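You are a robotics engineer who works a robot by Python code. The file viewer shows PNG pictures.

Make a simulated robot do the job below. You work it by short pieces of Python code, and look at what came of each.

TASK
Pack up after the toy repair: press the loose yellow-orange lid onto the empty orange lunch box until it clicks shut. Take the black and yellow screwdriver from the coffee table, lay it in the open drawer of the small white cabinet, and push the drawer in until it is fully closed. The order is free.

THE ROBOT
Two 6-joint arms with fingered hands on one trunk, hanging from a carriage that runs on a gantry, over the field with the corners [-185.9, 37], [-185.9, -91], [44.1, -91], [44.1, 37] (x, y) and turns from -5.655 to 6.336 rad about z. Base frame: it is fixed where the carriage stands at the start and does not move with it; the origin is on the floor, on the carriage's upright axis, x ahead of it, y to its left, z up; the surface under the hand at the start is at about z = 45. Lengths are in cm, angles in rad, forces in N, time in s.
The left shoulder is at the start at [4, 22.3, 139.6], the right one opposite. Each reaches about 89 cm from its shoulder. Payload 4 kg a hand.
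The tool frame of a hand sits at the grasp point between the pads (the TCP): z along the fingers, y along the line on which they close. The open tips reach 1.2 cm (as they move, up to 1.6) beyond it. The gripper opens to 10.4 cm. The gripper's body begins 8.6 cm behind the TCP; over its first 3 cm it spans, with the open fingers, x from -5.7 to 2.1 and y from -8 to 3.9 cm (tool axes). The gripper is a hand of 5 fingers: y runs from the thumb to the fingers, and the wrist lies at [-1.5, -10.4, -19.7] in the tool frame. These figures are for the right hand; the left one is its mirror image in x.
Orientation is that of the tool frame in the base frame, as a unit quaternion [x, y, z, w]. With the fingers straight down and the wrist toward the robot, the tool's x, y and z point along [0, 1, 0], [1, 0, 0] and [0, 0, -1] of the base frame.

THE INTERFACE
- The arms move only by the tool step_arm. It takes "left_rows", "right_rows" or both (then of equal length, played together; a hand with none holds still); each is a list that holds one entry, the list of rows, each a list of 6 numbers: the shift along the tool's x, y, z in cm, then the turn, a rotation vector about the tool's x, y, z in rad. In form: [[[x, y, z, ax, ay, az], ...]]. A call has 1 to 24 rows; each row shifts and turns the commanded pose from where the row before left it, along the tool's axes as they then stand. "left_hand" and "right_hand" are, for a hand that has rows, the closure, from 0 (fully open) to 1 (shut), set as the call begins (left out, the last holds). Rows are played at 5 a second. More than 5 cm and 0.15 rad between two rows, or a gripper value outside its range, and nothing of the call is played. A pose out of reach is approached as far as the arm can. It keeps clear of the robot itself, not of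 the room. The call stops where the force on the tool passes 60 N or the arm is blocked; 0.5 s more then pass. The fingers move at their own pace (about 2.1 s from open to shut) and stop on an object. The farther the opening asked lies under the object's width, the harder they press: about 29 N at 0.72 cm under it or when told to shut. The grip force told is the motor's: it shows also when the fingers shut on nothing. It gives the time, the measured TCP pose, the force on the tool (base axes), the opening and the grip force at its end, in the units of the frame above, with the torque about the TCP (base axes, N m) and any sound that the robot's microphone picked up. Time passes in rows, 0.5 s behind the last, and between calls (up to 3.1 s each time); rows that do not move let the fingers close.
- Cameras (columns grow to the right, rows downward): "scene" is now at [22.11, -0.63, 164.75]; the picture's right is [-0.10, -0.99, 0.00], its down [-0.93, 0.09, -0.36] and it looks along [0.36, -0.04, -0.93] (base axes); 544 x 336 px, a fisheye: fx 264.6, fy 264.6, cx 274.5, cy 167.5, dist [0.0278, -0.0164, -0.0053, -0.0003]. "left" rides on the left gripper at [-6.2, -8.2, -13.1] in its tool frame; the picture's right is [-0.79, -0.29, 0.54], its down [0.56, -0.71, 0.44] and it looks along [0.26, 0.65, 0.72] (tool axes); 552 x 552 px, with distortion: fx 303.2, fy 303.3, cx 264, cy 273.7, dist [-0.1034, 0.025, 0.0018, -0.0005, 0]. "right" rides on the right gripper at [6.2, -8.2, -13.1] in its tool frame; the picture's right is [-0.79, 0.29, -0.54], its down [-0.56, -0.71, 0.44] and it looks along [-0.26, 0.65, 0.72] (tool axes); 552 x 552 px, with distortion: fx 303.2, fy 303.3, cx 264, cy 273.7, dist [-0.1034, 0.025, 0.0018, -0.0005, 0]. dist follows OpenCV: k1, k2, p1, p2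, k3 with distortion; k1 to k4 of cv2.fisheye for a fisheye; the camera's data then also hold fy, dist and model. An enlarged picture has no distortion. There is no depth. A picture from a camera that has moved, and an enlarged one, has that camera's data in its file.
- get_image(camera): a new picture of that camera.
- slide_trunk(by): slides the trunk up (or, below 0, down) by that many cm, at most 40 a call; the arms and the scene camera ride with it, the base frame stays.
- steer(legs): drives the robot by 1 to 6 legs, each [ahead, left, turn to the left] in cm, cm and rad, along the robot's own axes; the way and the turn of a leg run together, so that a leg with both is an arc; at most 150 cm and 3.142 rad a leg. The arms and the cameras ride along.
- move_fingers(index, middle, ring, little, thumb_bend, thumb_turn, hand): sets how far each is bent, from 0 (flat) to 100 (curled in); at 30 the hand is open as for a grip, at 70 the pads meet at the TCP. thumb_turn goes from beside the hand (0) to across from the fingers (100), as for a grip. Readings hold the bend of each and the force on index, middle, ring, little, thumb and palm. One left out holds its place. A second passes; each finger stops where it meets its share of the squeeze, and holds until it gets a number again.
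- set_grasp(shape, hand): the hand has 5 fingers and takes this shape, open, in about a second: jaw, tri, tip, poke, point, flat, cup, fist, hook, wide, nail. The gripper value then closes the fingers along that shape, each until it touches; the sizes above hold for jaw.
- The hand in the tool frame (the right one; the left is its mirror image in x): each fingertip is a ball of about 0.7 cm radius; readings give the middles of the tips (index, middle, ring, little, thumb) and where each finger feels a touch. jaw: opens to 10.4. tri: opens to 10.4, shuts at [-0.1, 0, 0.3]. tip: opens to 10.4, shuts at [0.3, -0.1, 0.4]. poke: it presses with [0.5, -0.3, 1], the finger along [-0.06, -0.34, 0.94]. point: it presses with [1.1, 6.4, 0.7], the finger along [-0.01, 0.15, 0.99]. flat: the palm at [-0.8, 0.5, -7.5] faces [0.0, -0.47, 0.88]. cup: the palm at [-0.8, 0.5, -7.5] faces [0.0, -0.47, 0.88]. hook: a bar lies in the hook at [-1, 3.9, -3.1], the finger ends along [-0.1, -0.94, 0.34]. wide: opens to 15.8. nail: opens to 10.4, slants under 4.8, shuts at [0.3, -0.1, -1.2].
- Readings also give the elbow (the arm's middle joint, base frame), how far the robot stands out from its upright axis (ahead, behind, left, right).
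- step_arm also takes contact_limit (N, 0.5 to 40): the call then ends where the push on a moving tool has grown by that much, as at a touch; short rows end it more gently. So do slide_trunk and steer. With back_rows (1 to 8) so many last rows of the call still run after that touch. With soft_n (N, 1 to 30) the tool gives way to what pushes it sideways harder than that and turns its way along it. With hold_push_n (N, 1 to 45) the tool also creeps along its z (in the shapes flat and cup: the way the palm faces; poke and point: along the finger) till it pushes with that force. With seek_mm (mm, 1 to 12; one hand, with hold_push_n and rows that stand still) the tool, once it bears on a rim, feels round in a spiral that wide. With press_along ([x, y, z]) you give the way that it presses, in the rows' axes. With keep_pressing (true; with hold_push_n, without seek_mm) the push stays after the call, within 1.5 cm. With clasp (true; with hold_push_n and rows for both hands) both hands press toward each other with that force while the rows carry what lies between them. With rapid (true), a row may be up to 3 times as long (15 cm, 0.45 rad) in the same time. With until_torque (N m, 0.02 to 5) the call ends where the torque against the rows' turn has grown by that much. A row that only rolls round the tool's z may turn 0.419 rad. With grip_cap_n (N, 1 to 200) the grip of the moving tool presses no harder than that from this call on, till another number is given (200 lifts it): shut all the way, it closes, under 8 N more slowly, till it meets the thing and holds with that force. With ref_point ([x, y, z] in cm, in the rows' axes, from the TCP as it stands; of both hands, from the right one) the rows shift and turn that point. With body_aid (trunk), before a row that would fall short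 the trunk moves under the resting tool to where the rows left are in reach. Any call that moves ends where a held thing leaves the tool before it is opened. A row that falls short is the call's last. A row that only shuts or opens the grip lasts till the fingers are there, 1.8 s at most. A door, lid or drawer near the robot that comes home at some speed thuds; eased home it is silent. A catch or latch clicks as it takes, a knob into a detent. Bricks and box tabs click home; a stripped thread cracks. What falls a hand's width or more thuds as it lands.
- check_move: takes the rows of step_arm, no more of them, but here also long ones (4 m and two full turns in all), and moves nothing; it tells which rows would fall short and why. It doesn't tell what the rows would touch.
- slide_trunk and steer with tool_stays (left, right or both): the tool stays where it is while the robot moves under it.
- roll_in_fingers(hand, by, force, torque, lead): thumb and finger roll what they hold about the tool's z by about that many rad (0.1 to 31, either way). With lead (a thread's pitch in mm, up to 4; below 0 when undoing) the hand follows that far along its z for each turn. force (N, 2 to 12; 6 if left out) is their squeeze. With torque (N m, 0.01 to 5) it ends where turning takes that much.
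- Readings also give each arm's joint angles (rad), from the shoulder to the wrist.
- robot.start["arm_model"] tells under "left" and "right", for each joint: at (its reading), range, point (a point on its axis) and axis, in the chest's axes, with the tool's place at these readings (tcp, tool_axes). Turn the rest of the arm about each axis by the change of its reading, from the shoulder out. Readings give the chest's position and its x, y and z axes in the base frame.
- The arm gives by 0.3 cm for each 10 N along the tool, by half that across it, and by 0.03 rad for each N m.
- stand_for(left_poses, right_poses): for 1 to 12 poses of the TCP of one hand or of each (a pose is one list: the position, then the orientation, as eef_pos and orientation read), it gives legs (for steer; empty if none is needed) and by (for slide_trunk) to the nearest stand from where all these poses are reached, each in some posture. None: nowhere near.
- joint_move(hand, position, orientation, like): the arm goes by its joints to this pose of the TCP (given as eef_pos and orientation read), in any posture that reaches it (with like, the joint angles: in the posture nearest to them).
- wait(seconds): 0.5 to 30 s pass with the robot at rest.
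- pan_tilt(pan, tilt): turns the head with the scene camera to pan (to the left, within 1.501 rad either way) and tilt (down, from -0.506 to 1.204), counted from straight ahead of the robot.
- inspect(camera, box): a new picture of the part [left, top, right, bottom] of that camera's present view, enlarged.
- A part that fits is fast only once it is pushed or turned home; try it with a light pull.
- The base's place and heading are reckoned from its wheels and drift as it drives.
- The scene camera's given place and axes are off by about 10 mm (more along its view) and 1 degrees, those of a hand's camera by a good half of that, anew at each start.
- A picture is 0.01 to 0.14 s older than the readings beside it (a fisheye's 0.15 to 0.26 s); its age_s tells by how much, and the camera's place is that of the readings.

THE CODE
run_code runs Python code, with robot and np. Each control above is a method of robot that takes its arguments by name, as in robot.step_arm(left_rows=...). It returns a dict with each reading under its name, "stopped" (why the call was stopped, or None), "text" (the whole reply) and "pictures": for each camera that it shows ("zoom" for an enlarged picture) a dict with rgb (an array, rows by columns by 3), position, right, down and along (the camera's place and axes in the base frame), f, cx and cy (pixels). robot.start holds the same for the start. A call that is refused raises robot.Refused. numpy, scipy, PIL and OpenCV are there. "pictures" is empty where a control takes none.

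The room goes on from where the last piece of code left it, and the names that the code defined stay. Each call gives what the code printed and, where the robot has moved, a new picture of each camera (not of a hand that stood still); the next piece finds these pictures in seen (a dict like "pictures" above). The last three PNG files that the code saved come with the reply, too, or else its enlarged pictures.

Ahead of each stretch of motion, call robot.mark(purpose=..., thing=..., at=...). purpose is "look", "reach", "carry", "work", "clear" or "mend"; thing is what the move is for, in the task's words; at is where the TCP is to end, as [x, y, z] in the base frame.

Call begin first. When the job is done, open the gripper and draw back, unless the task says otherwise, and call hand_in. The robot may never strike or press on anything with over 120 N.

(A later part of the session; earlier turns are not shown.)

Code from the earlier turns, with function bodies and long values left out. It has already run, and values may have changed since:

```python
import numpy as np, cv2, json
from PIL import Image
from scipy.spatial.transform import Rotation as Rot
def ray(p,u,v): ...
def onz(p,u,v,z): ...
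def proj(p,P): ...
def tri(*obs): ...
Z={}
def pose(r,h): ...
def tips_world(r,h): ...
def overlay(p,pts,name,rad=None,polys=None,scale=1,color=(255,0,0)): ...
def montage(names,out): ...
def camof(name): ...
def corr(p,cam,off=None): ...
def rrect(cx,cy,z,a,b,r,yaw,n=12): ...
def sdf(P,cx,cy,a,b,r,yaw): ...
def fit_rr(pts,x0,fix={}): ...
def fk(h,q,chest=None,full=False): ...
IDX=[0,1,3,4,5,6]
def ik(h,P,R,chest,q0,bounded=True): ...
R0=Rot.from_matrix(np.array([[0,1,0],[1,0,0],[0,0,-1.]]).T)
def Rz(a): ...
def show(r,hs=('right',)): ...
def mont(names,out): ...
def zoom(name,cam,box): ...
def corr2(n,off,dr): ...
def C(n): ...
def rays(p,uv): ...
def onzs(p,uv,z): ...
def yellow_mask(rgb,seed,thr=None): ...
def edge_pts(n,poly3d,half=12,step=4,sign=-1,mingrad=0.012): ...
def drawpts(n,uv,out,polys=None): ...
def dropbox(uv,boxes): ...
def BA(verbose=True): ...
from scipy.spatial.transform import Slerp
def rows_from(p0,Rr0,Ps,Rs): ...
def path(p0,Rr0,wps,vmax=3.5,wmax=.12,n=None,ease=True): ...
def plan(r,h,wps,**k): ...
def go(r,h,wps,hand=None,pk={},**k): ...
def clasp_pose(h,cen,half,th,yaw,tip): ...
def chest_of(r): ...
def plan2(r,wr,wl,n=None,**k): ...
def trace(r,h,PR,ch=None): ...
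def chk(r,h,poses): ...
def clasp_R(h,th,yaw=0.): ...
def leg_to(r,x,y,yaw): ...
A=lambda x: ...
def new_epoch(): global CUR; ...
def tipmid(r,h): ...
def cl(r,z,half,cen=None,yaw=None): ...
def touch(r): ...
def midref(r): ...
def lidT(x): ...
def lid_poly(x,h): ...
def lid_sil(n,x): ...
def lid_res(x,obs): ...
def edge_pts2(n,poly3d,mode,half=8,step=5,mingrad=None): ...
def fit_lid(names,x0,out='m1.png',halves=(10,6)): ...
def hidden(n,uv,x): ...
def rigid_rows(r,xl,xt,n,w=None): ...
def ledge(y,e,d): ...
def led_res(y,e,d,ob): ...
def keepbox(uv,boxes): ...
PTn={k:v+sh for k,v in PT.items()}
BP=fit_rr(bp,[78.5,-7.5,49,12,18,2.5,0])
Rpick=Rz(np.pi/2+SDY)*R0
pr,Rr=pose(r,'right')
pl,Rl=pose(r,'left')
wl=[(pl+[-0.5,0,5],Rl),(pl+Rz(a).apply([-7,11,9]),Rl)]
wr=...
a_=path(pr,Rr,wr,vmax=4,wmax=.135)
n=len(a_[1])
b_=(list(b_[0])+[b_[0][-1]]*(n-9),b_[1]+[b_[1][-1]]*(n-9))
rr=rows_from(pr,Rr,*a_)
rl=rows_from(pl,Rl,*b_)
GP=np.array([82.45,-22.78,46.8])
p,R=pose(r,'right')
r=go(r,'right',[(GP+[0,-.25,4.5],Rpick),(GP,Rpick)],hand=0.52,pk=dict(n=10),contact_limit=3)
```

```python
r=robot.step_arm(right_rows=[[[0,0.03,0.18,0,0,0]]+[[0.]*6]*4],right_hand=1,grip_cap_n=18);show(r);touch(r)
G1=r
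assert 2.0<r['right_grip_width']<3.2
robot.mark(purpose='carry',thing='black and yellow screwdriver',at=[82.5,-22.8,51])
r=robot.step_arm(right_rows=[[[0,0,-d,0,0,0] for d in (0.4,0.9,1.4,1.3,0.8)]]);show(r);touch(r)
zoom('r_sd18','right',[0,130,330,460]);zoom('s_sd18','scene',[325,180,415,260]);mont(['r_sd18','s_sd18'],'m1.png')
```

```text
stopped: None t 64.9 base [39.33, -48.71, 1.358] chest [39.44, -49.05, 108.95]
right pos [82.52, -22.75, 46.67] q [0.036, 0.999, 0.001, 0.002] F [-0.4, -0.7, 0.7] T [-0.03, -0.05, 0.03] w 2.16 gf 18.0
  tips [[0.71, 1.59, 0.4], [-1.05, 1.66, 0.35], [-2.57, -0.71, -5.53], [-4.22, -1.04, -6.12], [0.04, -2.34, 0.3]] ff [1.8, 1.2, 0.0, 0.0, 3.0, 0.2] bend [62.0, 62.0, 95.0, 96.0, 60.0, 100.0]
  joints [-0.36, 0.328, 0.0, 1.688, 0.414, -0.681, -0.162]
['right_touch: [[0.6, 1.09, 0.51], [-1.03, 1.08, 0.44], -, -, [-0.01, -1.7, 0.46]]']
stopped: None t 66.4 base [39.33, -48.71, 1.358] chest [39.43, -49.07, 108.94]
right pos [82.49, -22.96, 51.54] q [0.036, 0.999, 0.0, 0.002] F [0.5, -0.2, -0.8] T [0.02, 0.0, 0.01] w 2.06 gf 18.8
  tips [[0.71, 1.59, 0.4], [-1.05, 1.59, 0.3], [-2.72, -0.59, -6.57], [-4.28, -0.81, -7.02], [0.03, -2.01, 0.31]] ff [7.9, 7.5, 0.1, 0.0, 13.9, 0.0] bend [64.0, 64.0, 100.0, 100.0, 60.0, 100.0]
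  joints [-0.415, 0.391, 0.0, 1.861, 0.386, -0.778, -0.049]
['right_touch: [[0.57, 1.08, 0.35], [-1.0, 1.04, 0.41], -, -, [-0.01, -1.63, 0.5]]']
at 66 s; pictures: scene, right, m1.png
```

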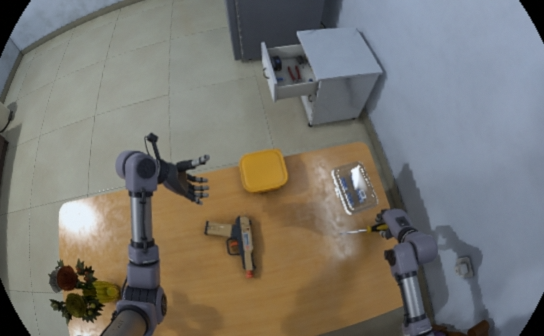

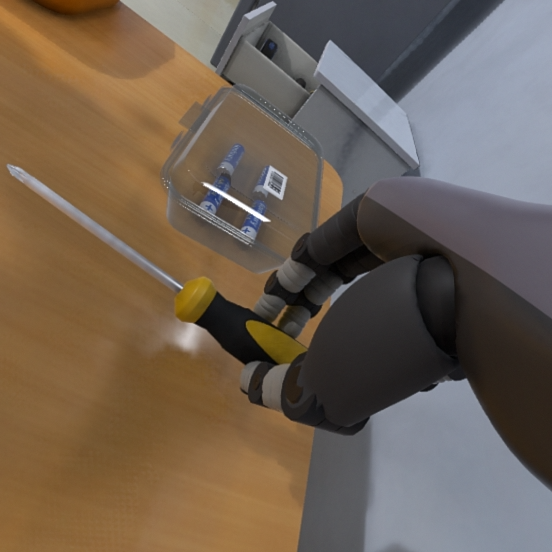

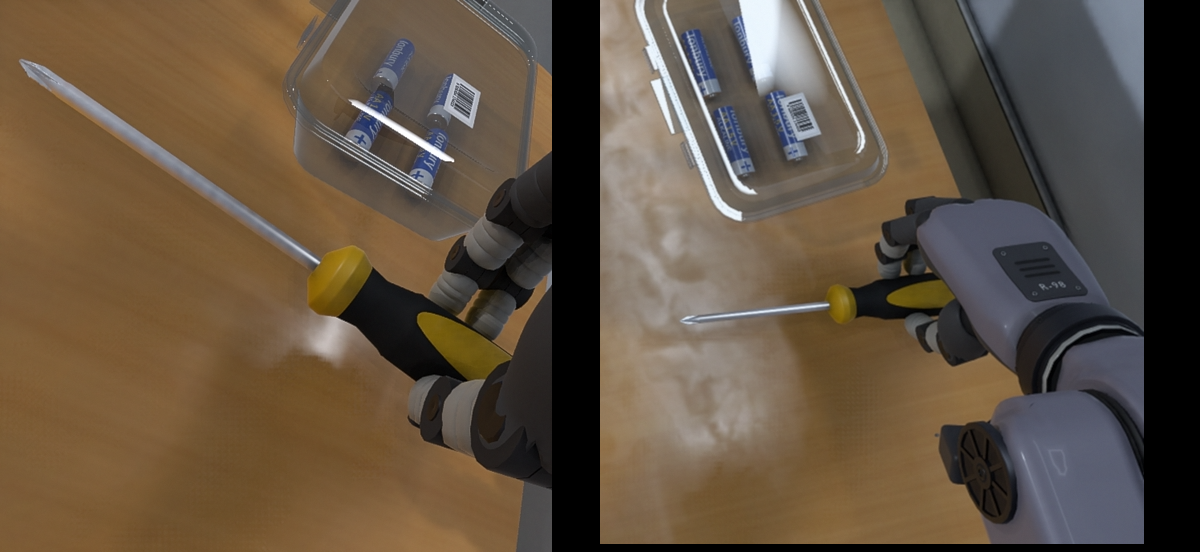

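```python
S18=r;p,R=pose(r,'right')
tipW,e1=tri((C('r_sd18'),20,61),(C('s_sd18'),80,321));colW,e2=tri((C('r_sd18'),339,281),(C('s_sd18'),242,304))
tipT,colT=R.inv().apply(tipW-p),R.inv().apply(colW-p);print(tipT,e1,colT,e2,np.linalg.norm(tipT-colT))
sf=corr(seen['scene'],'scene');print('wardrobe corner',onz(sf,238,63,0),onz(sf,300,56,0))
def Rdraw(tilt,yaw=0): return Rz(yaw)*Rot.from_euler('y',np.radians(tilt))*R0
print(Rdraw(11).apply([0,-10.4,-19.7]))
KP=[('place',[71.9,57.6,31.3],Rdraw(11)),('above',[71.9,57.6,47],Rdraw(11)),('back',[54,54,48],Rdraw(-8)),('start',[53,53.5,37],Rdraw(-8)),('end',[76,53.5,37],Rdraw(-8))]
for st in [(6,35,58,93),(8,32,62,93),(10,35,62,94),(12,30,70,94),(4,36,52,92)]:
    ch=(np.array([st[0],st[1],st[3]]),np.radians(st[2]));print(st)
    for nm,P,Rq in KP:
        q,e=ik('right',np.array(P),Rq,ch,[.3,.3,0,1.3,.5,-1,1]);print('   ',nm,q[IDX],round(e,1))
```

```text
[14.81  0.65  1.  ] [0.01, 0.01] [4.33 0.16 0.98] [0.04, 0.04] 10.487266762062127
wardrobe corner [ 50.01 108.46   0.  ] [ 94.31 105.99   0.  ]
[-6.45  0.   21.32]
(6, 35, 58, 93)
    place [ 0.47  0.19  0.72 -0.25 -0.94  1.07] 0.0
    above [ 0.38  0.26  1.37 -0.13 -1.49  0.94] 0.0
    back [-0.1  -0.25  1.87 -0.89 -1.29  0.97] 0.0
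    start [-0.16 -0.19  1.55 -0.95 -1.06  1.29] 0.0
    end [ 0.25  0.24  1.06 -0.52 -0.92  1.24] 0.0
(8, 32, 62, 93)
    place [ 0.42  0.2   0.8  -0.25 -0.99  1.13] 0.0
    above [ 0.35  0.27  1.41 -0.13 -1.53  1.01] 0.0
    back [-0.1  -0.27  1.86 -0.94 -1.32  1.03] 0.0
    start [-0.15 -0.21  1.54 -0.99 -1.1   1.35] 0.0
    end [ 0.21  0.24  1.11 -0.53 -0.98  1.3 ] 0.0
(10, 35, 62, 94)
    place [ 0.28  0.2   0.96 -0.23 -1.03  1.14] 0.0
    above [ 0.23  0.29  1.55 -0.11 -1.55  1.04] 0.0
    back [-0.21 -0.31  1.92 -0.97 -1.26  1.04] 0.0
    start [-0.25 -0.23  1.59 -1.02 -1.06  1.38] 0.0
    end [ 0.09  0.25  1.22 -0.53 -0.99  1.33] 0.0
(12, 30, 70, 94)
    place [ 0.23  0.25  1.01 -0.2  -1.08  1.26] 0.0
    above [ 0.17  0.37  1.59 -0.06 -1.59  1.18] 0.0
    back [-0.18 -0.28  1.89 -0.99 -1.37  1.16] 0.0
    start [-0.22 -0.21  1.56 -1.02 -1.17  1.49] 0.0
    end [ 0.04  0.3   1.26 -0.5  -1.08  1.44] 0.0
(4, 36, 52, 92)
    place [ 0.65  0.13  0.46 -0.32 -0.83  1.03] 0.0
    above [ 0.52  0.16  1.22 -0.19 -1.44  0.84] 0.0
    back [-0.03 -0.29  1.83 -0.88 -1.25  0.87] 0.0
    start [-0.09 -0.22  1.52 -0.94 -1.02  1.18] 0.0
    end [ 0.38  0.17  0.93 -0.57 -0.86  1.16] 0.0
at 66 s; pictures: none, as the robot has not moved
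```

```python
KP=[('place',[72.1,57.6,31.6],Rdraw(11,np.radians(2.7))),('above',[72,57.6,47],Rdraw(11)),('back',[55,54,48],Rdraw(-3,np.radians(12))),('start',[53.3,53.5,37],Rdraw(-6,np.radians(12))),('end',[76,53.5,37],Rdraw(-6,np.radians(12)))]
for st in [(8,24,78,92),(6,30,72,92),(8,30,78,93),(5,34,68,92),(8,34,76,93)]:
    ch=(np.array([st[0],st[1],st[3]]),np.radians(st[2]));print(st)
    c,a=chest_of(r)
    for nm,P,Rq in KP:
        q,e=ik('right',np.array(P),Rq,ch,[.3,.3,0,1.3,-.5,-1,1])
        Rd=Rz(a-ch[1]);t=chk(r,'right',[(c+Rd.apply(np.array(P)-ch[0]),Rd*Rq)])
        print('   ',nm,q[IDX],round(e,1),'SHORT' if 'would fall' in t else 'ok')
```

```text
(8, 24, 78, 92)
    place [ 0.31  0.4   0.89 -0.05 -1.06  1.24] 0.0 ok
    above [ 0.22  0.56  1.47  0.12 -1.58  1.28] 0.0 ok
    back [-0.1   0.1   1.97 -0.54 -1.56  1.1 ] 0.0 ok
    start [-0.18  0.01  1.64 -0.72 -1.21  1.33] 0.0 ok
    end [ 0.02  0.5   1.25 -0.23 -0.99  1.32] 0.0 ok
(6, 30, 72, 92)
    place [ 0.29  0.39  0.94 -0.04 -1.04  1.15] 0.0 ok
    above [ 0.2   0.55  1.5   0.12 -1.55  1.19] 0.0 ok
    back [-0.17  0.11  2.03 -0.5  -1.51  1.03] 0.0 ok
    start [-0.24  0.02  1.71 -0.69 -1.14  1.25] 0.0 ok
    end [ 0.01  0.5   1.27 -0.21 -0.93  1.23] 0.0 ok
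(8, 30, 78, 93)
    place [ 0.1   0.47  1.09  0.03 -1.07  1.28] 0.0 ok
    above [-0.03  0.72  1.65  0.27 -1.53  1.42] 0.0 ok
    back [-0.3   0.18  2.09 -0.48 -1.53  1.18] 0.0 ok
    start [-0.34  0.06  1.74 -0.69 -1.17  1.39] 0.0 ok
    end [-0.18  0.58  1.36 -0.19 -0.95  1.42] 0.0 ok
(5, 34, 68, 92)
    place [ 0.28  0.38  0.96 -0.04 -1.03  1.09] 0.0 ok
    above [ 0.2   0.53  1.52  0.12 -1.54  1.14] 0.0 ok
    back [-0.21  0.12  2.07 -0.47 -1.47  0.98] 0.0 ok
    start [-0.29  0.03  1.74 -0.67 -1.09  1.2 ] 0.0 ok
    end [ 0.01  0.49  1.28 -0.19 -0.9   1.17] 0.0 ok
(8, 34, 76, 93)
    place [ 0.02  0.48  1.19  0.05 -1.08  1.28] 0.0 ok
    above [-0.13  0.77  1.74  0.31 -1.5   1.46] 0.0 ok
    back [-0.4   0.19  2.16 -0.47 -1.5   1.19] 0.0 ok
    start [-0.43  0.06  1.8  -0.7  -1.13  1.38] 0.0 ok
    end [-0.26  0.61  1.42 -0.18 -0.93  1.44] 0.0 ok
at 66 s; pictures: scene
```

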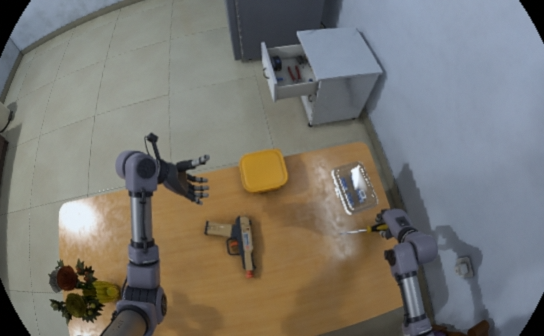

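```python
c,a=chest_of(r);ST=np.array([10.,24.,93.])
Rpl=Rdraw(11,np.radians(2.7));AB=np.array([72,57.6,49.])
Pn=c+(AB-ST);p,R=pose(r,'right')
rr=plan(r,'right',[(p+[0.5,0,5.5],R),(Pn,Rpl)],vmax=3.5,wmax=.135)
t=robot.check_move(right_rows=[rr])['text'];print(len(rr),Pn,t)
assert 'would fall' not in t
robot.mark(purpose='carry',thing='black and yellow screwdriver',at=[float(v) for v in AB])
r=robot.step_arm(right_rows=[rr]);show(r)
assert r['stopped'] is None
r=robot.steer(legs=[leg_to(r,ST[0],ST[1],a)]);show(r,('right','left'))
new_epoch()
```

```text
15 [101.43 -15.47  64.94] every row is in reach
right fingertips at the last pose, as now bent (base frame): [[102.9, -14.5, 64.2], [103.0, -16.2, 64.3], [102.3, -18.0, 71.4], [102.2, -19.6, 71.9], [99.4, -15.4, 65.0]]
stopped: None t 69.9 base [39.33, -48.72, 1.358] chest [39.43, -49.09, 108.94]
right pos [101.48, -15.32, 64.88] q [0.687, 0.72, -0.071, -0.069] F [0.0, 0.9, -0.2] T [0.04, 0.0, 0.0] w 2.01 gf 18.1
  tips [[0.71, 1.59, 0.4], [-1.05, 1.59, 0.3], [-2.78, -0.37, -6.44], [-4.27, -0.69, -7.11], [0.07, -2.03, 0.31]] ff [8.6, 7.2, 0.0, 0.1, 14.5, 0.0] bend [64.0, 64.0, 100.0, 100.0, 60.0, 100.0]
  joints [0.199, 0.545, 0.0, 1.55, 0.113, -1.614, 1.25]
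stopped: None t 74.5 base [9.63, 24.41, 1.377] chest [9.38, 24.38, 108.99]
right pos [70.91, 59.16, 64.93] q [0.68, 0.727, -0.069, -0.067] F [1.5, 0.6, 0.8] T [-0.04, -0.02, -0.01] w 2.0 gf 18.0
  tips [[0.71, 1.59, 0.4], [-1.03, 1.57, 0.41], [-2.78, -0.37, -6.44], [-4.27, -0.69, -7.11], [0.02, -2.01, 0.31]] ff [8.6, 8.0, 0.1, 0.0, 14.8, 0.0] bend [64.0, 64.0, 100.0, 100.0, 60.0, 100.0]
  joints [0.197, 0.543, 0.0, 1.553, 0.106, -1.614, 1.248]
left pos [3.09, 74.98, 67.79] q [0.565, -0.542, 0.452, -0.428] F [-0.3, -0.3, 0.4] T [-0.02, -0.04, -0.02] w 15.63 gf 0.0
  tips [[-1.36, 8.53, -1.69], [1.04, 8.58, -1.6], [3.39, 8.53, -1.98], [6.05, 7.79, -4.05], [-0.02, -8.51, -1.42]] ff [0.0, 0.0, 0.0, 0.0, 0.0, 0.0] bend [11.0, 14.0, 11.0, 0.0, 0.0, 96.0]
  joints [0.169, 0.19, 0.0, 1.831, 0.902, -1.768, 2.068]
at 74 s; pictures: scene, right, left
```

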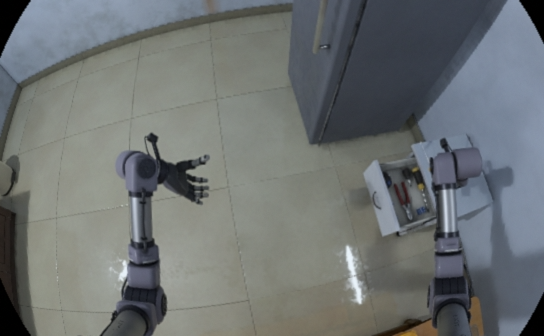

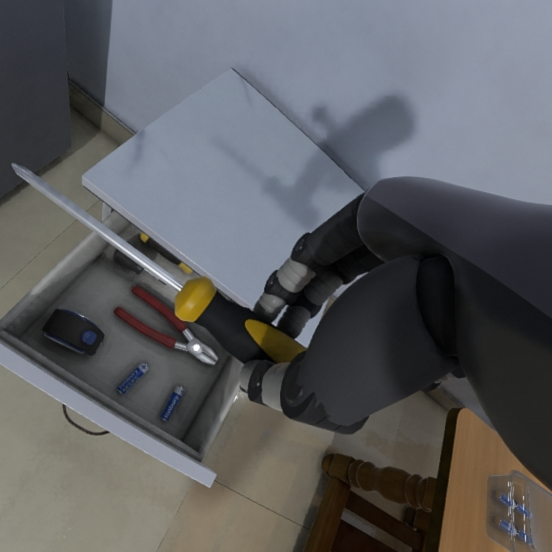

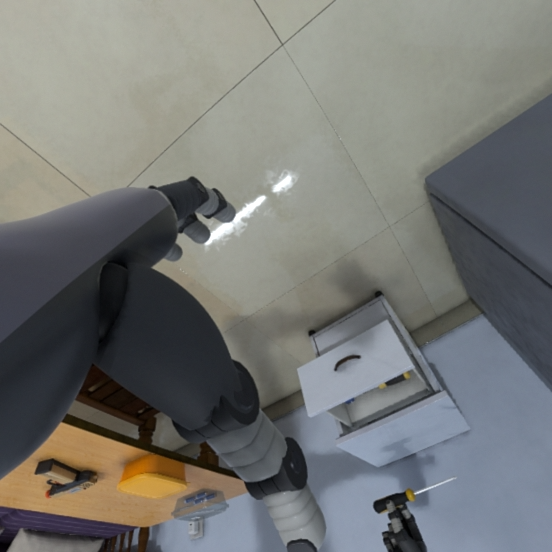

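```python
S19=r
zoom('r_dr19','right',[0,255,240,495]);zoom('s_dr19','scene',[355,140,455,245]);zoom('l_dr19','left',[285,290,475,530])
robot.mark(purpose='carry',thing='black and yellow screwdriver',at=[70.9,59.2,49])
r=robot.slide_trunk(by=-16);show(r)
S20=r
zoom('r_dr20','right',[0,190,260,450]);zoom('s_dr20','scene',[368,130,488,250]);zoom('l_dr20','left',[285,320,475,552])
mont(['r_dr19','s_dr19','l_dr19'],'m1.png');mont(['r_dr20','s_dr20','l_dr20'],'m2.png')
```

```text
stopped: None t 77.0 base [9.62, 24.42, 1.377] chest [9.39, 24.45, 93.13]
right pos [71.02, 59.15, 48.95] q [0.68, 0.727, -0.071, -0.067] F [0.2, -0.4, -0.7] T [-0.04, -0.04, 0.02] w 2.0 gf 18.0
  tips [[0.71, 1.59, 0.4], [-1.03, 1.57, 0.41], [-2.78, -0.37, -6.44], [-4.27, -0.69, -7.11], [0.02, -2.01, 0.31]] ff [8.6, 7.9, 0.1, 0.0, 15.0, 0.0] bend [64.0, 64.0, 100.0, 100.0, 60.0, 100.0]
  joints [0.197, 0.541, 0.0, 1.548, 0.105, -1.611, 1.248]
at 77 s; pictures: scene, right, left, m1.png, m2.png
```

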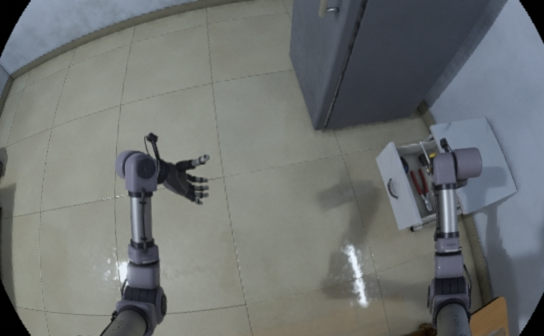

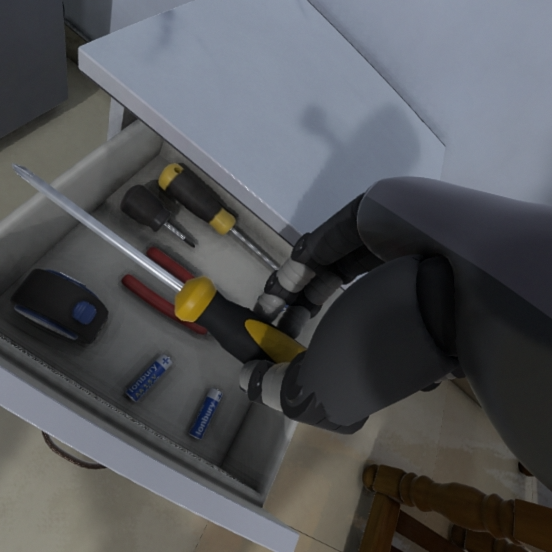

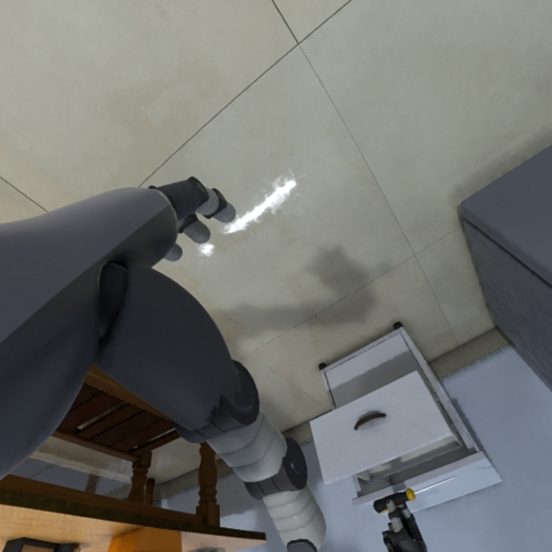

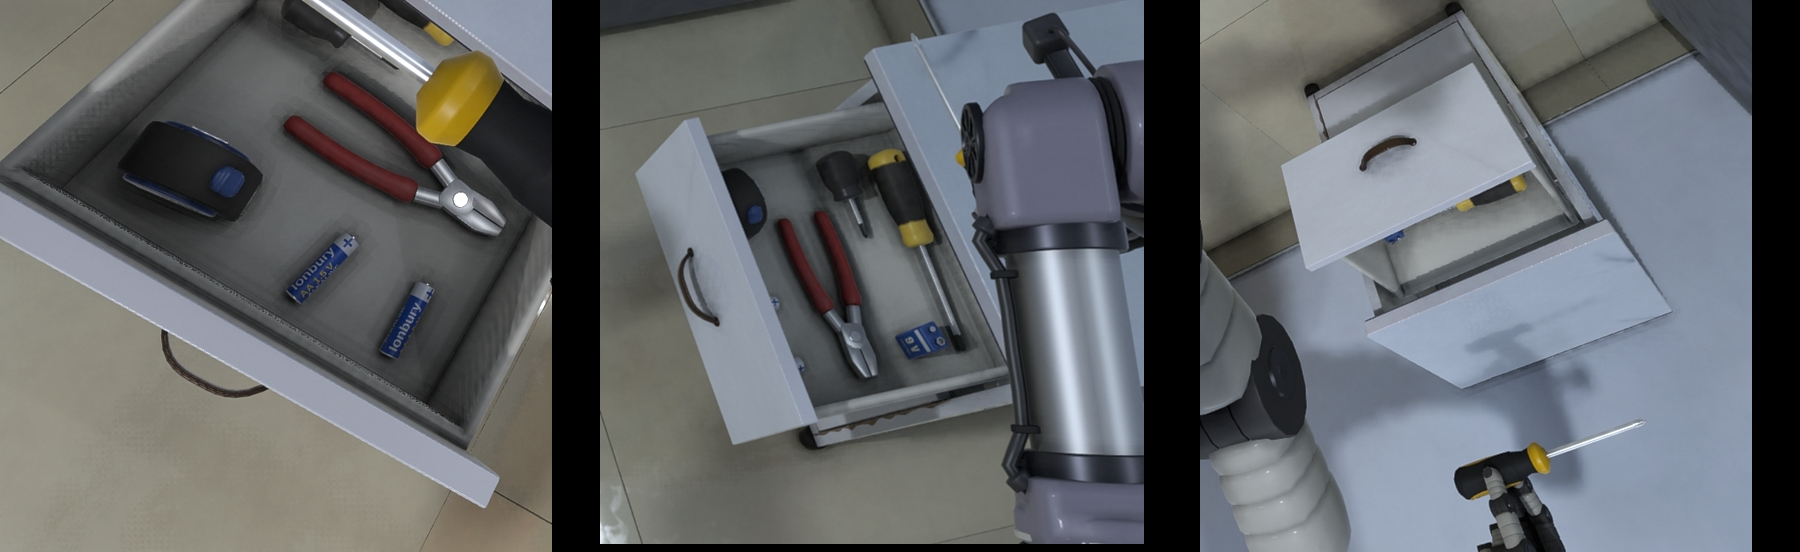

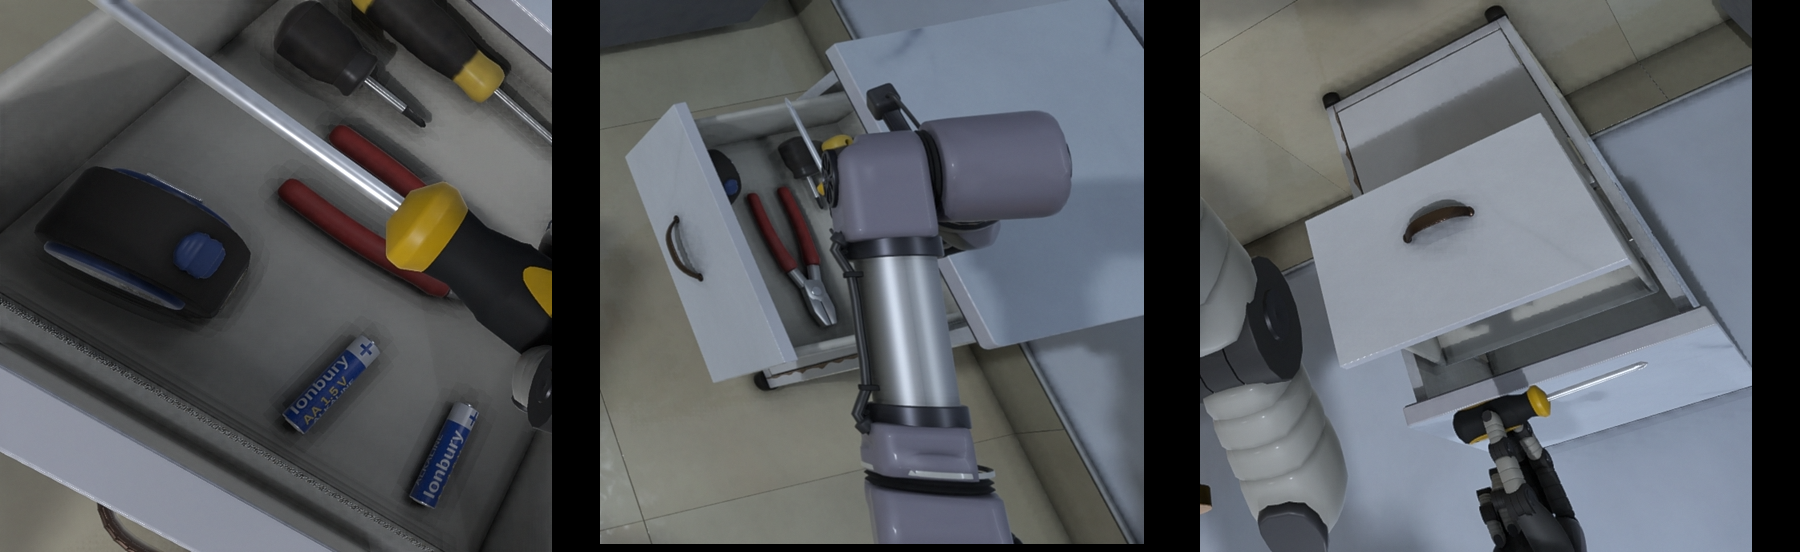

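```python
T_={}
for nm,obs in dict(plus2=[('r_dr19',349,243),('r_dr20',367,350),('s_dr19',175,303)],pivot=[('r_dr19',460,199),('s_dr19',251,334),('s_dr20',216,293)],
  pl1=[('r_dr19',290,123),('r_dr20',287,189),('s_dr19',183,222),('s_dr20',152,197)],btn=[('r_dr19',227,181),('r_dr20',200,255),('s_dr19',157,213),('s_dr20',132,186)],
  tr_in=[('r_dr19',499,478),('s_dr19',217,419),('s_dr20',198,359)],tr_out=[('r_dr19',486,507),('s_dr19',202,423),('s_dr20',181,364),('l_dr19',111,270),('l_dr20',143,366)],
  tl_out=[('s_dr19',87,120),('s_dr20',76,104),('l_dr19',331,163),('l_dr20',429,258)],br=[('s_dr19',134,444),('s_dr20',115,381),('l_dr19',82,166),('l_dr20',106,224)],
  bl=[('s_dr19',37,175),('s_dr20',26,156),('l_dr19',271,64),('l_dr20',340,115)],hr=[('s_dr19',117,322),('s_dr20',100,277),('l_dr19',163,167),('l_dr20',208,239)],hl=[('s_dr19',90,252),('s_dr20',76,219),('l_dr19',213,142),('l_dr20',271,211)],
  top_fl=[('s_dr19',273,50),('s_dr20',234,47),('l_dr19',413,232),('l_dr20',516,322)],top_fr=[('s_dr20',390,346),('l_dr19',169,337),('l_dr20',209,424)],
  sdtip=[('s_dr20',186,99),('l_dr20',447,364)],stub=[('r_dr20',424,126),('s_dr19',266,237)],
  low_bl=[('l_dr19',251,21),('l_dr20',294,28)],low_br=[('l_dr19',116,101),('l_dr20',136,111)]).items():
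    X,e=tri(*[(C(n),u,v) for n,u,v in obs]);T_[nm]=X;print(nm,X,e)
p,R=pose(r,'right');print('tip in tool',R.inv().apply(T_['sdtip']-p))
print('tip 3 views',R.inv().apply(tri((C('s_dr20'),186,99),(C('l_dr20'),447,364),(corr(seen['right'],'right'),12,164))[0]-p))
def ortho(n,z,x0=60,x1=86,y0=46,y1=79,s=30):
    xs=np.arange(x1,x0,-1/s);ys=np.arange(y1,y0,-1/s);X,Y=np.meshgrid(xs,ys,indexing='ij')
    q=proj(C(n),np.stack([X.ravel(),Y.ravel(),np.full(X.size,z)],1)).reshape(X.shape+(2,)).astype(np.float32)
    im=cv2.remap(np.ascontiguousarray(Z[n]['rgb']),q[...,0],q[...,1],cv2.INTER_LINEAR);im=np.clip(im*1.6,0,255).astype(np.uint8)
    f=lambda x,y:(int((y1-y)*s),int((x1-x)*s))
    for x in range(x0,x1,2): cv2.line(im,f(x,y0),f(x,y1),(0,120,0),1);cv2.putText(im,str(x),f(x,y1),0,.45,(255,255,0),1)
    for y in range(y0,y1,2): cv2.line(im,f(x0,y),f(x1,y),(0,120,0),1);cv2.putText(im,str(y),f(x1-.5,y),0,.45,(255,255,0),1)
    return im,f
im,f=ortho('r_dr19',30.6);Image.fromarray(im).save('m1.png')
```

```text
plus2 [69.81 60.6  31.43] [0.18, 0.07, 0.17]
pivot [76.17 55.85 31.45] [0.26, 0.44, 0.21]
pl1 [74.26 68.61 30.76] [0.13, 0.05, 0.18, 0.04]
btn [68.66 68.76 36.51] [0.19, 0.11, 0.17, 0.13]
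tr_in [63.13 48.66 43.2 ] [0.2, 0.22, 0.04]
tr_out [61.83 48.79 43.1 ] [0.37, 0.16, 0.51, 0.69, 0.19]
tl_out [62.04 77.63 42.99] [0.06, 0.04, 0.11, 0.09]
br [61.92 48.71 28.81] [0.14, 0.06, 0.19, 0.08]
bl [61.9  77.55 28.78] [0.12, 0.1, 0.03, 0.01]
hr [61.77 59.73 34.66] [0.08, 0.05, 0.15, 0.04]
hl [61.7  66.89 34.67] [0.08, 0.09, 0.13, 0.06]
top_fl [81.28 80.37 44.94] [0.05, 0.24, 0.17, 0.11]
top_fr [81.   46.22 45.11] [0.39, 0.49, 0.19]
sdtip [70.28 73.75 48.3 ] [0.04, 0.04]
stub [81.44 65.29 31.78] [0.05, 0.05]
low_bl [84.68 77.1   2.78] [0.01, 0.01]
low_br [88.58 46.92  0.45] [0.04, 0.04]
tip in tool [14.61  0.36  0.6 ]
tip 3 views [14.59  0.49  0.64]
at 77 s; pictures: m1.png
```

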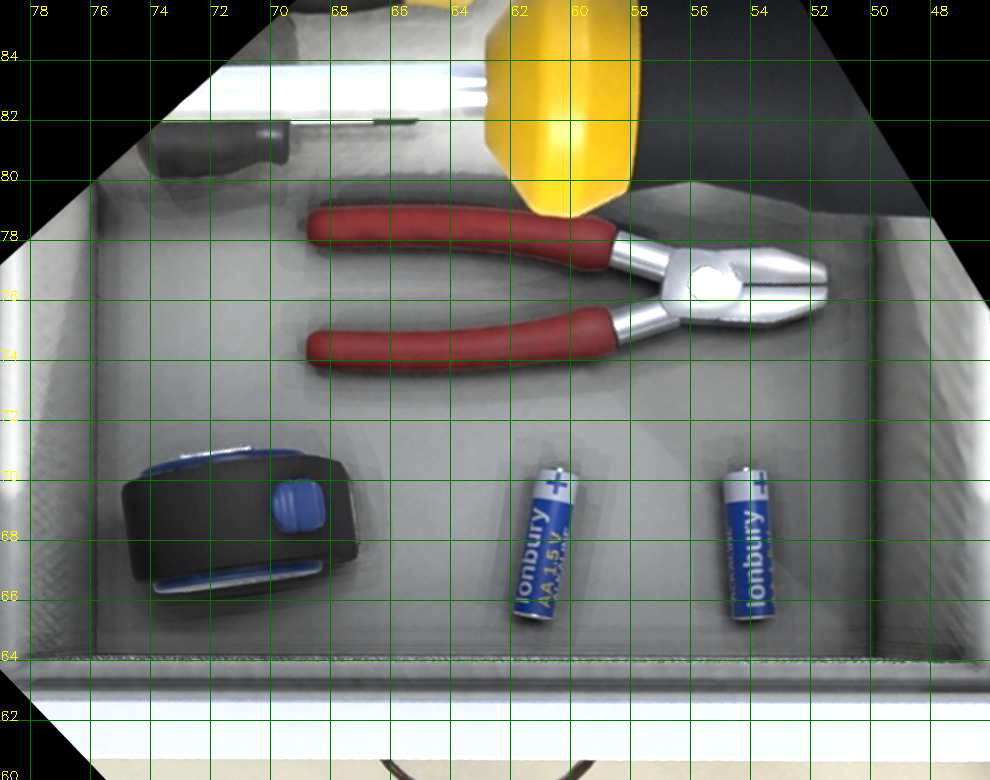

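```python
HC=np.array([0,-0.25,0.45]);TIPT=np.array([14.6,0.45,0.62])
Rpl=Rdraw(10,np.radians(2.6))
PL=np.array([72.1,56.8,31.4])-Rpl.apply(HC);print(PL,PL+Rpl.apply(TIPT))
robot.mark(purpose='carry',thing='black and yellow screwdriver',at=[float(v) for v in PL])
rr=plan(r,'right',[(PL+[0.1,0.3,11],Rpl),(PL+[0,0,2.2],Rpl)],vmax=2.2)
assert 'would fall' not in robot.check_move(right_rows=[rr])['text']
r=robot.step_arm(right_rows=[rr]);show(r);touch(r)
p,R=pose(r,'right');print(p+R.apply(HC),p+R.apply(TIPT));print(tips_world(r,'right'))
zoom('r_dr21','right',[0,130,340,470])
foot=np.array([[72.1+dx,56.8+dy,31.4] for dx,dy in ((1.35,-4.3),(1.35,2),(1.2,4.6),(.3,5),(.3,14.6),(-.3,14.6),(-.3,5),(-1.2,4.6),(-1.35,2),(-1.35,-4.3))])
overlay(C('r_dr21'),None,'m1.png',polys=[foot],scale=1.5)
```

```text
[72.42 56.81 31.8 ] [72.1  71.41 31.11]
stopped: None t 79.8 base [9.62, 24.42, 1.377] chest [9.4, 24.43, 93.12]
right pos [72.44, 56.73, 33.97] q [0.687, 0.721, -0.062, -0.063] F [0.9, 0.4, 0.4] T [-0.04, 0.02, 0.0] w 1.81 gf 18.4
  tips [[0.71, 1.59, 0.4], [-1.01, 1.75, 0.42], [-2.78, -0.37, -6.44], [-4.27, -0.69, -7.11], [-0.13, -1.9, 0.22]] ff [7.3, 8.2, 0.0, 0.1, 14.3, 0.0] bend [63.0, 63.0, 100.0, 100.0, 60.0, 100.0]
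  joints [0.199, 0.421, 0.0, 1.072, -0.037, -1.136, 1.283]
['right_touch: [[0.62, 1.23, 0.48], [-0.92, 1.17, 0.48], -, -, [-0.22, -1.42, 0.41]]']
[72.11 56.72 33.57] [72.08 71.33 33.36]
[[73.9  57.51 33.3 ]
 [74.13 55.8  33.24]
 [73.34 53.95 40.36]
 [73.22 52.45 41.07]
 [70.54 56.51 34.09]]
at 80 s; pictures: scene, right, m1.png
```

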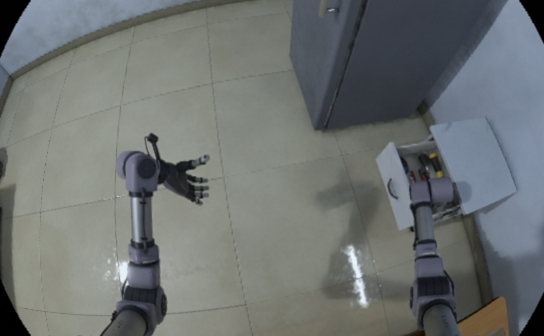

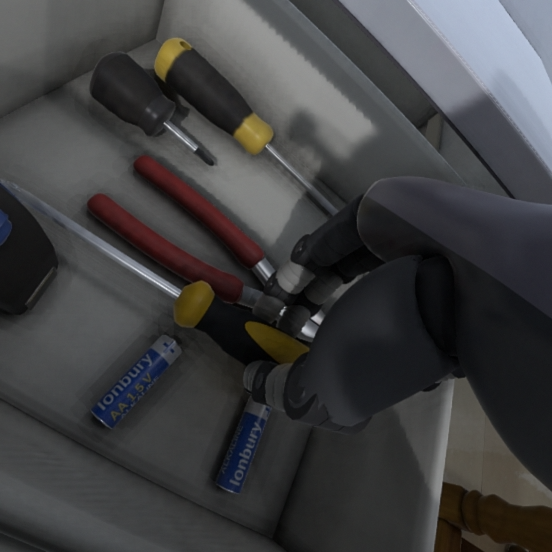

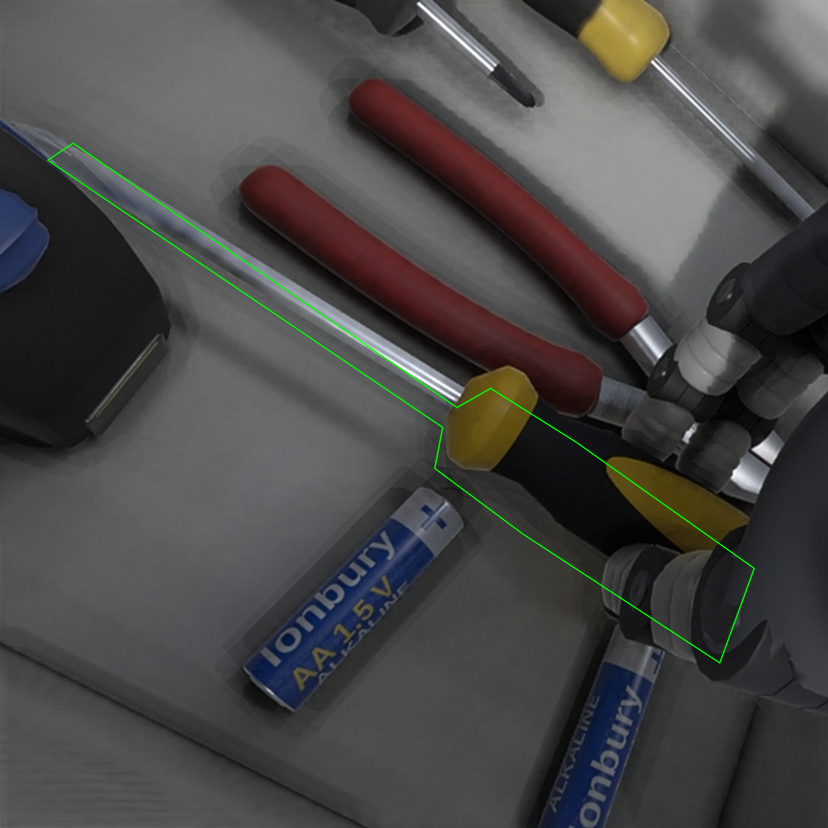

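```python
S21=r
zoom('r_tip21','right',[0,150,130,330]);zoom('s_dr21','scene',[380,140,450,210])
g=robot.get_image(camera='left')['pictures']['left']
overlay(C('r_tip21'),[T_['btn'],T_['pl1']],'/tmp/w/0.png');overlay(C('s_dr21'),[T_['btn'],T_['pl1'],p+R.apply(TIPT),p+R.apply([4.3,-.05,.5])],'/tmp/w/1.png')
for i in (0,1):
    im=np.array(Image.open(f'/tmp/w/{i}.png')).astype(float);Image.fromarray(np.clip(255*(im/255)**.6,0,255).astype(np.uint8)).save(f'/tmp/w/{i}.png')
montage(['/tmp/w/0.png','/tmp/w/1.png'],'m1.png')
print(Z['r_tip21']['rgb'].shape,Z['r_dr21']['rgb'].shape)
for n,uv in (('r_dr21',(328,279)),('r_dr21',(306,264)),('r_dr21',(10,84))):
    o,d=ray(C(n),*uv);o=R.inv().apply(o-p);d=R.inv().apply(d);print(uv,[o+d*(z-o[2])/d[2] for z in (0,.5,1)])
```

```text
(552, 552, 3) (552, 552, 3)
(328, 279) [array([ 4.54, -0.56,  0.  ]), array([ 4.46, -0.27,  0.5 ]), array([4.39, 0.02, 1.  ])]
(306, 264) [array([ 5.34, -0.53,  0.  ]), array([ 5.3 , -0.24,  0.5 ]), array([5.26, 0.06, 1.  ])]
(10, 84) [array([13.92, -0.7 ,  0.  ]), array([14.23, -0.41,  0.5 ]), array([14.54, -0.13,  1.  ])]
at 80 s; pictures: 0.png, 1.png, m1.png
```

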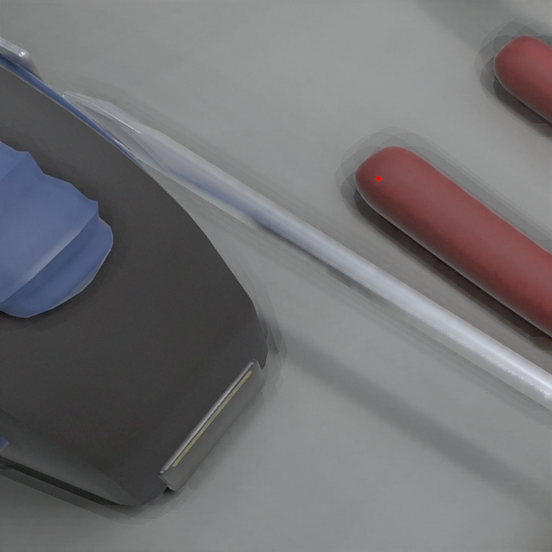

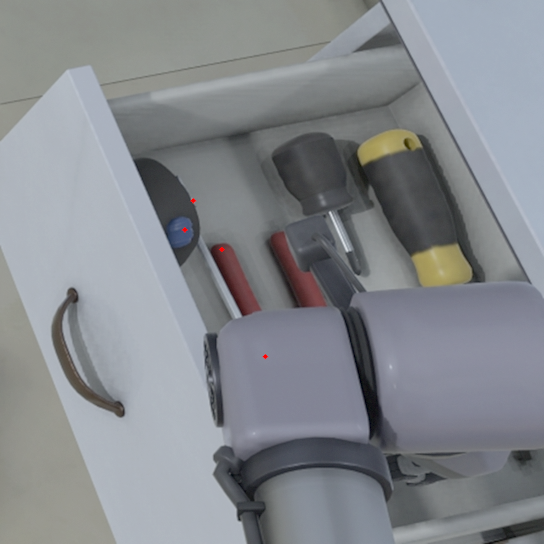

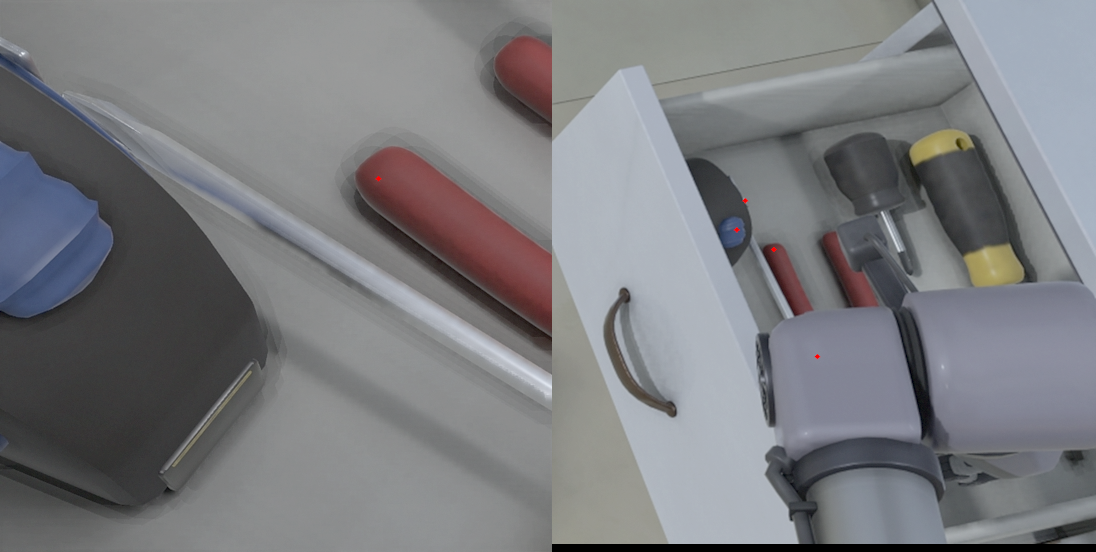

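```python
HC=np.array([0,-0.13,0.45]);TIPT=np.array([14.5,-0.15,1.0])
Rpl=Rdraw(9,np.radians(-0.3))
PL=np.array([72.05,56.75,31.4])-Rpl.apply(HC);print(PL,PL+Rpl.apply(TIPT))
r=go(r,'right',[(PL+[0,0,1.0],Rpl),(PL+[0,0,-.45],Rpl)],pk=dict(n=8,ease=False,wmax=.03,vmax=.6),contact_limit=2.5);show(r);touch(r)
p,R=pose(r,'right');print(p+R.apply(HC),p+R.apply(TIPT));print(tips_world(r,'right'))
zoom('r_dr22','right',[0,130,340,470])
im=Z['r_dr22']['rgb'].astype(float);Image.fromarray(cv2.resize(np.clip(255*(im/255)**.6,0,255).astype(np.uint8),None,fx=1.5,fy=1.5)).save('m1.png')
```

```text
[72.25 56.75 31.82] [72.02 71.25 30.86]
stopped: stopped in row 8 (right hand): the force on the tool changed by as much as was asked; the commanded pose now lies on the row's line, as far along as the tool got t 82.1 base [9.62, 24.42, 1.377] chest [9.4, 24.44, 93.12]
right pos [72.25, 56.64, 31.63] q [0.707, 0.703, -0.054, -0.053] F [-0.3, -0.5, 0.3] T [-0.01, 0.01, 0.0] w 1.84 gf 17.9
  tips [[0.71, 1.59, 0.4], [-1.03, 1.57, 0.4], [-2.78, -0.37, -6.44], [-4.27, -0.69, -7.11], [0.11, -1.91, 0.3]] ff [8.8, 6.7, 0.1, 0.1, 15.0, 0.1] bend [63.0, 64.0, 100.0, 100.0, 60.0, 100.0]
  joints [0.234, 0.382, 0.0, 0.955, -0.117, -1.073, 1.358]
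['right_touch: [[0.71, 1.22, 0.5], [-1.08, 1.11, 0.47], -, -, [0.13, -1.42, 0.47]]']
[72.05 56.64 31.2 ] [72.03 71.14 30.64]
[[73.77 57.34 30.99]
 [73.74 55.6  31.  ]
 [72.84 53.87 38.06]
 [72.62 52.38 38.77]
 [70.32 56.76 31.62]]
at 82 s; pictures: scene, right, m1.png
```

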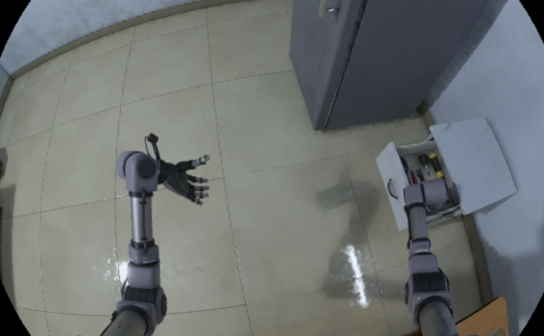

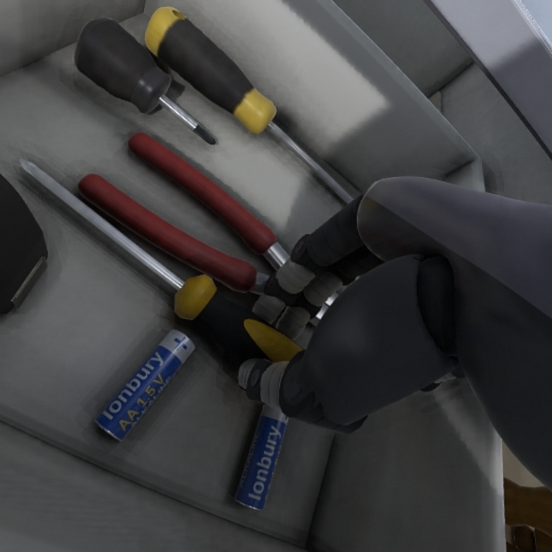

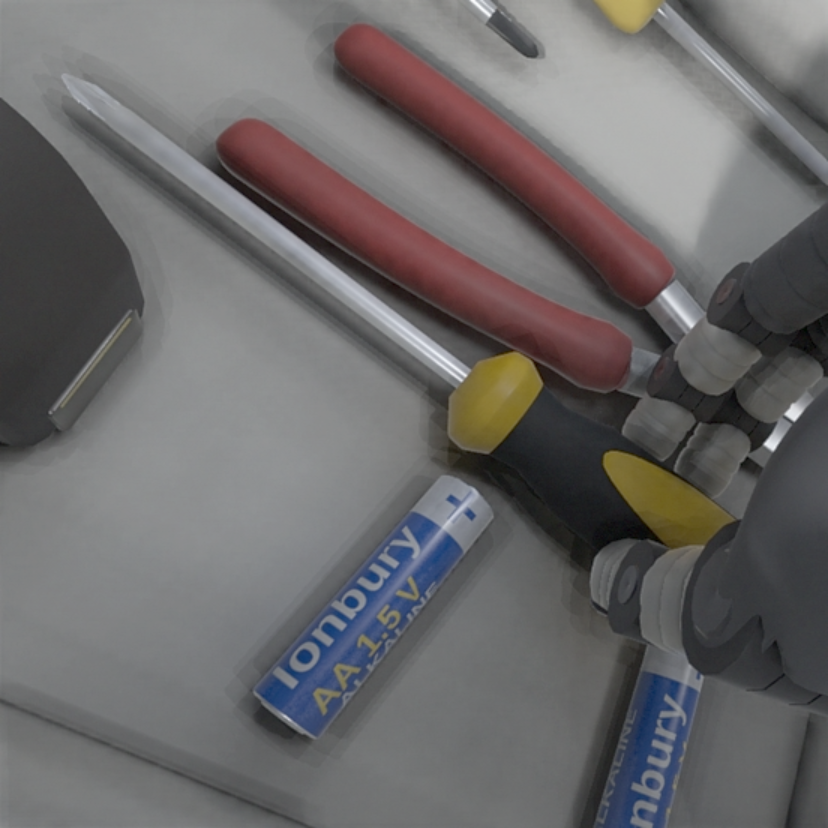

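```python
p,R=pose(r,'right')
robot.mark(purpose='clear',thing='black and yellow screwdriver',at=[float(p[0]),float(p[1]+.4),47.])
up=lambda d:[float(v) for v in np.r_[R.inv().apply(d),0,0,0]]
rows=[up([-.08,0,.05]),up([0,0,0]),up([0,0,0]),up([0,0,0]),up([0,0,.3]),up([0,0,.7]),up([0,0,1.3]),up([0,.1,2.2]),up([0,.1,3]),up([0,.1,3.2]),up([-.1,.1,2.6]),up([-.3,0,1.6])]
r=robot.step_arm(right_rows=[rows],right_hand=0.68);show(r);touch(r)
S23=r
zoom('r_dr23','right',[0,190,270,460]);zoom('l_dr23','left',[295,315,505,525]);zoom('s_dr23','scene',[368,130,488,250])
im=Z['r_dr23']['rgb'].astype(float);Z['tmp']=dict(rgb=np.clip(255*(im/255)**.7,0,255).astype(np.uint8))
mont(['tmp','l_dr23','s_dr23'],'m1.png');del Z['tmp']
```

```text
stopped: None t 85.8 base [9.62, 24.42, 1.377] chest [9.39, 24.42, 93.12]
right pos [71.75, 57.2, 46.66] q [0.707, 0.703, -0.054, -0.053] F [-0.4, -0.3, -0.4] T [0.01, 0.0, 0.0] w 3.42 gf 0.0
  tips [[0.79, 2.44, 0.4], [-1.08, 2.43, 0.37], [-2.58, -0.66, -5.58], [-4.15, -0.94, -6.29], [0.01, -2.45, 0.28]] ff [0.1, 0.0, 0.1, 0.0, 0.0, 0.0] bend [57.0, 57.0, 95.0, 96.0, 56.0, 100.0]
  joints [0.136, 0.539, 0.0, 1.529, 0.054, -1.559, 1.333]
[]
at 86 s; pictures: scene, right, m1.png
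```

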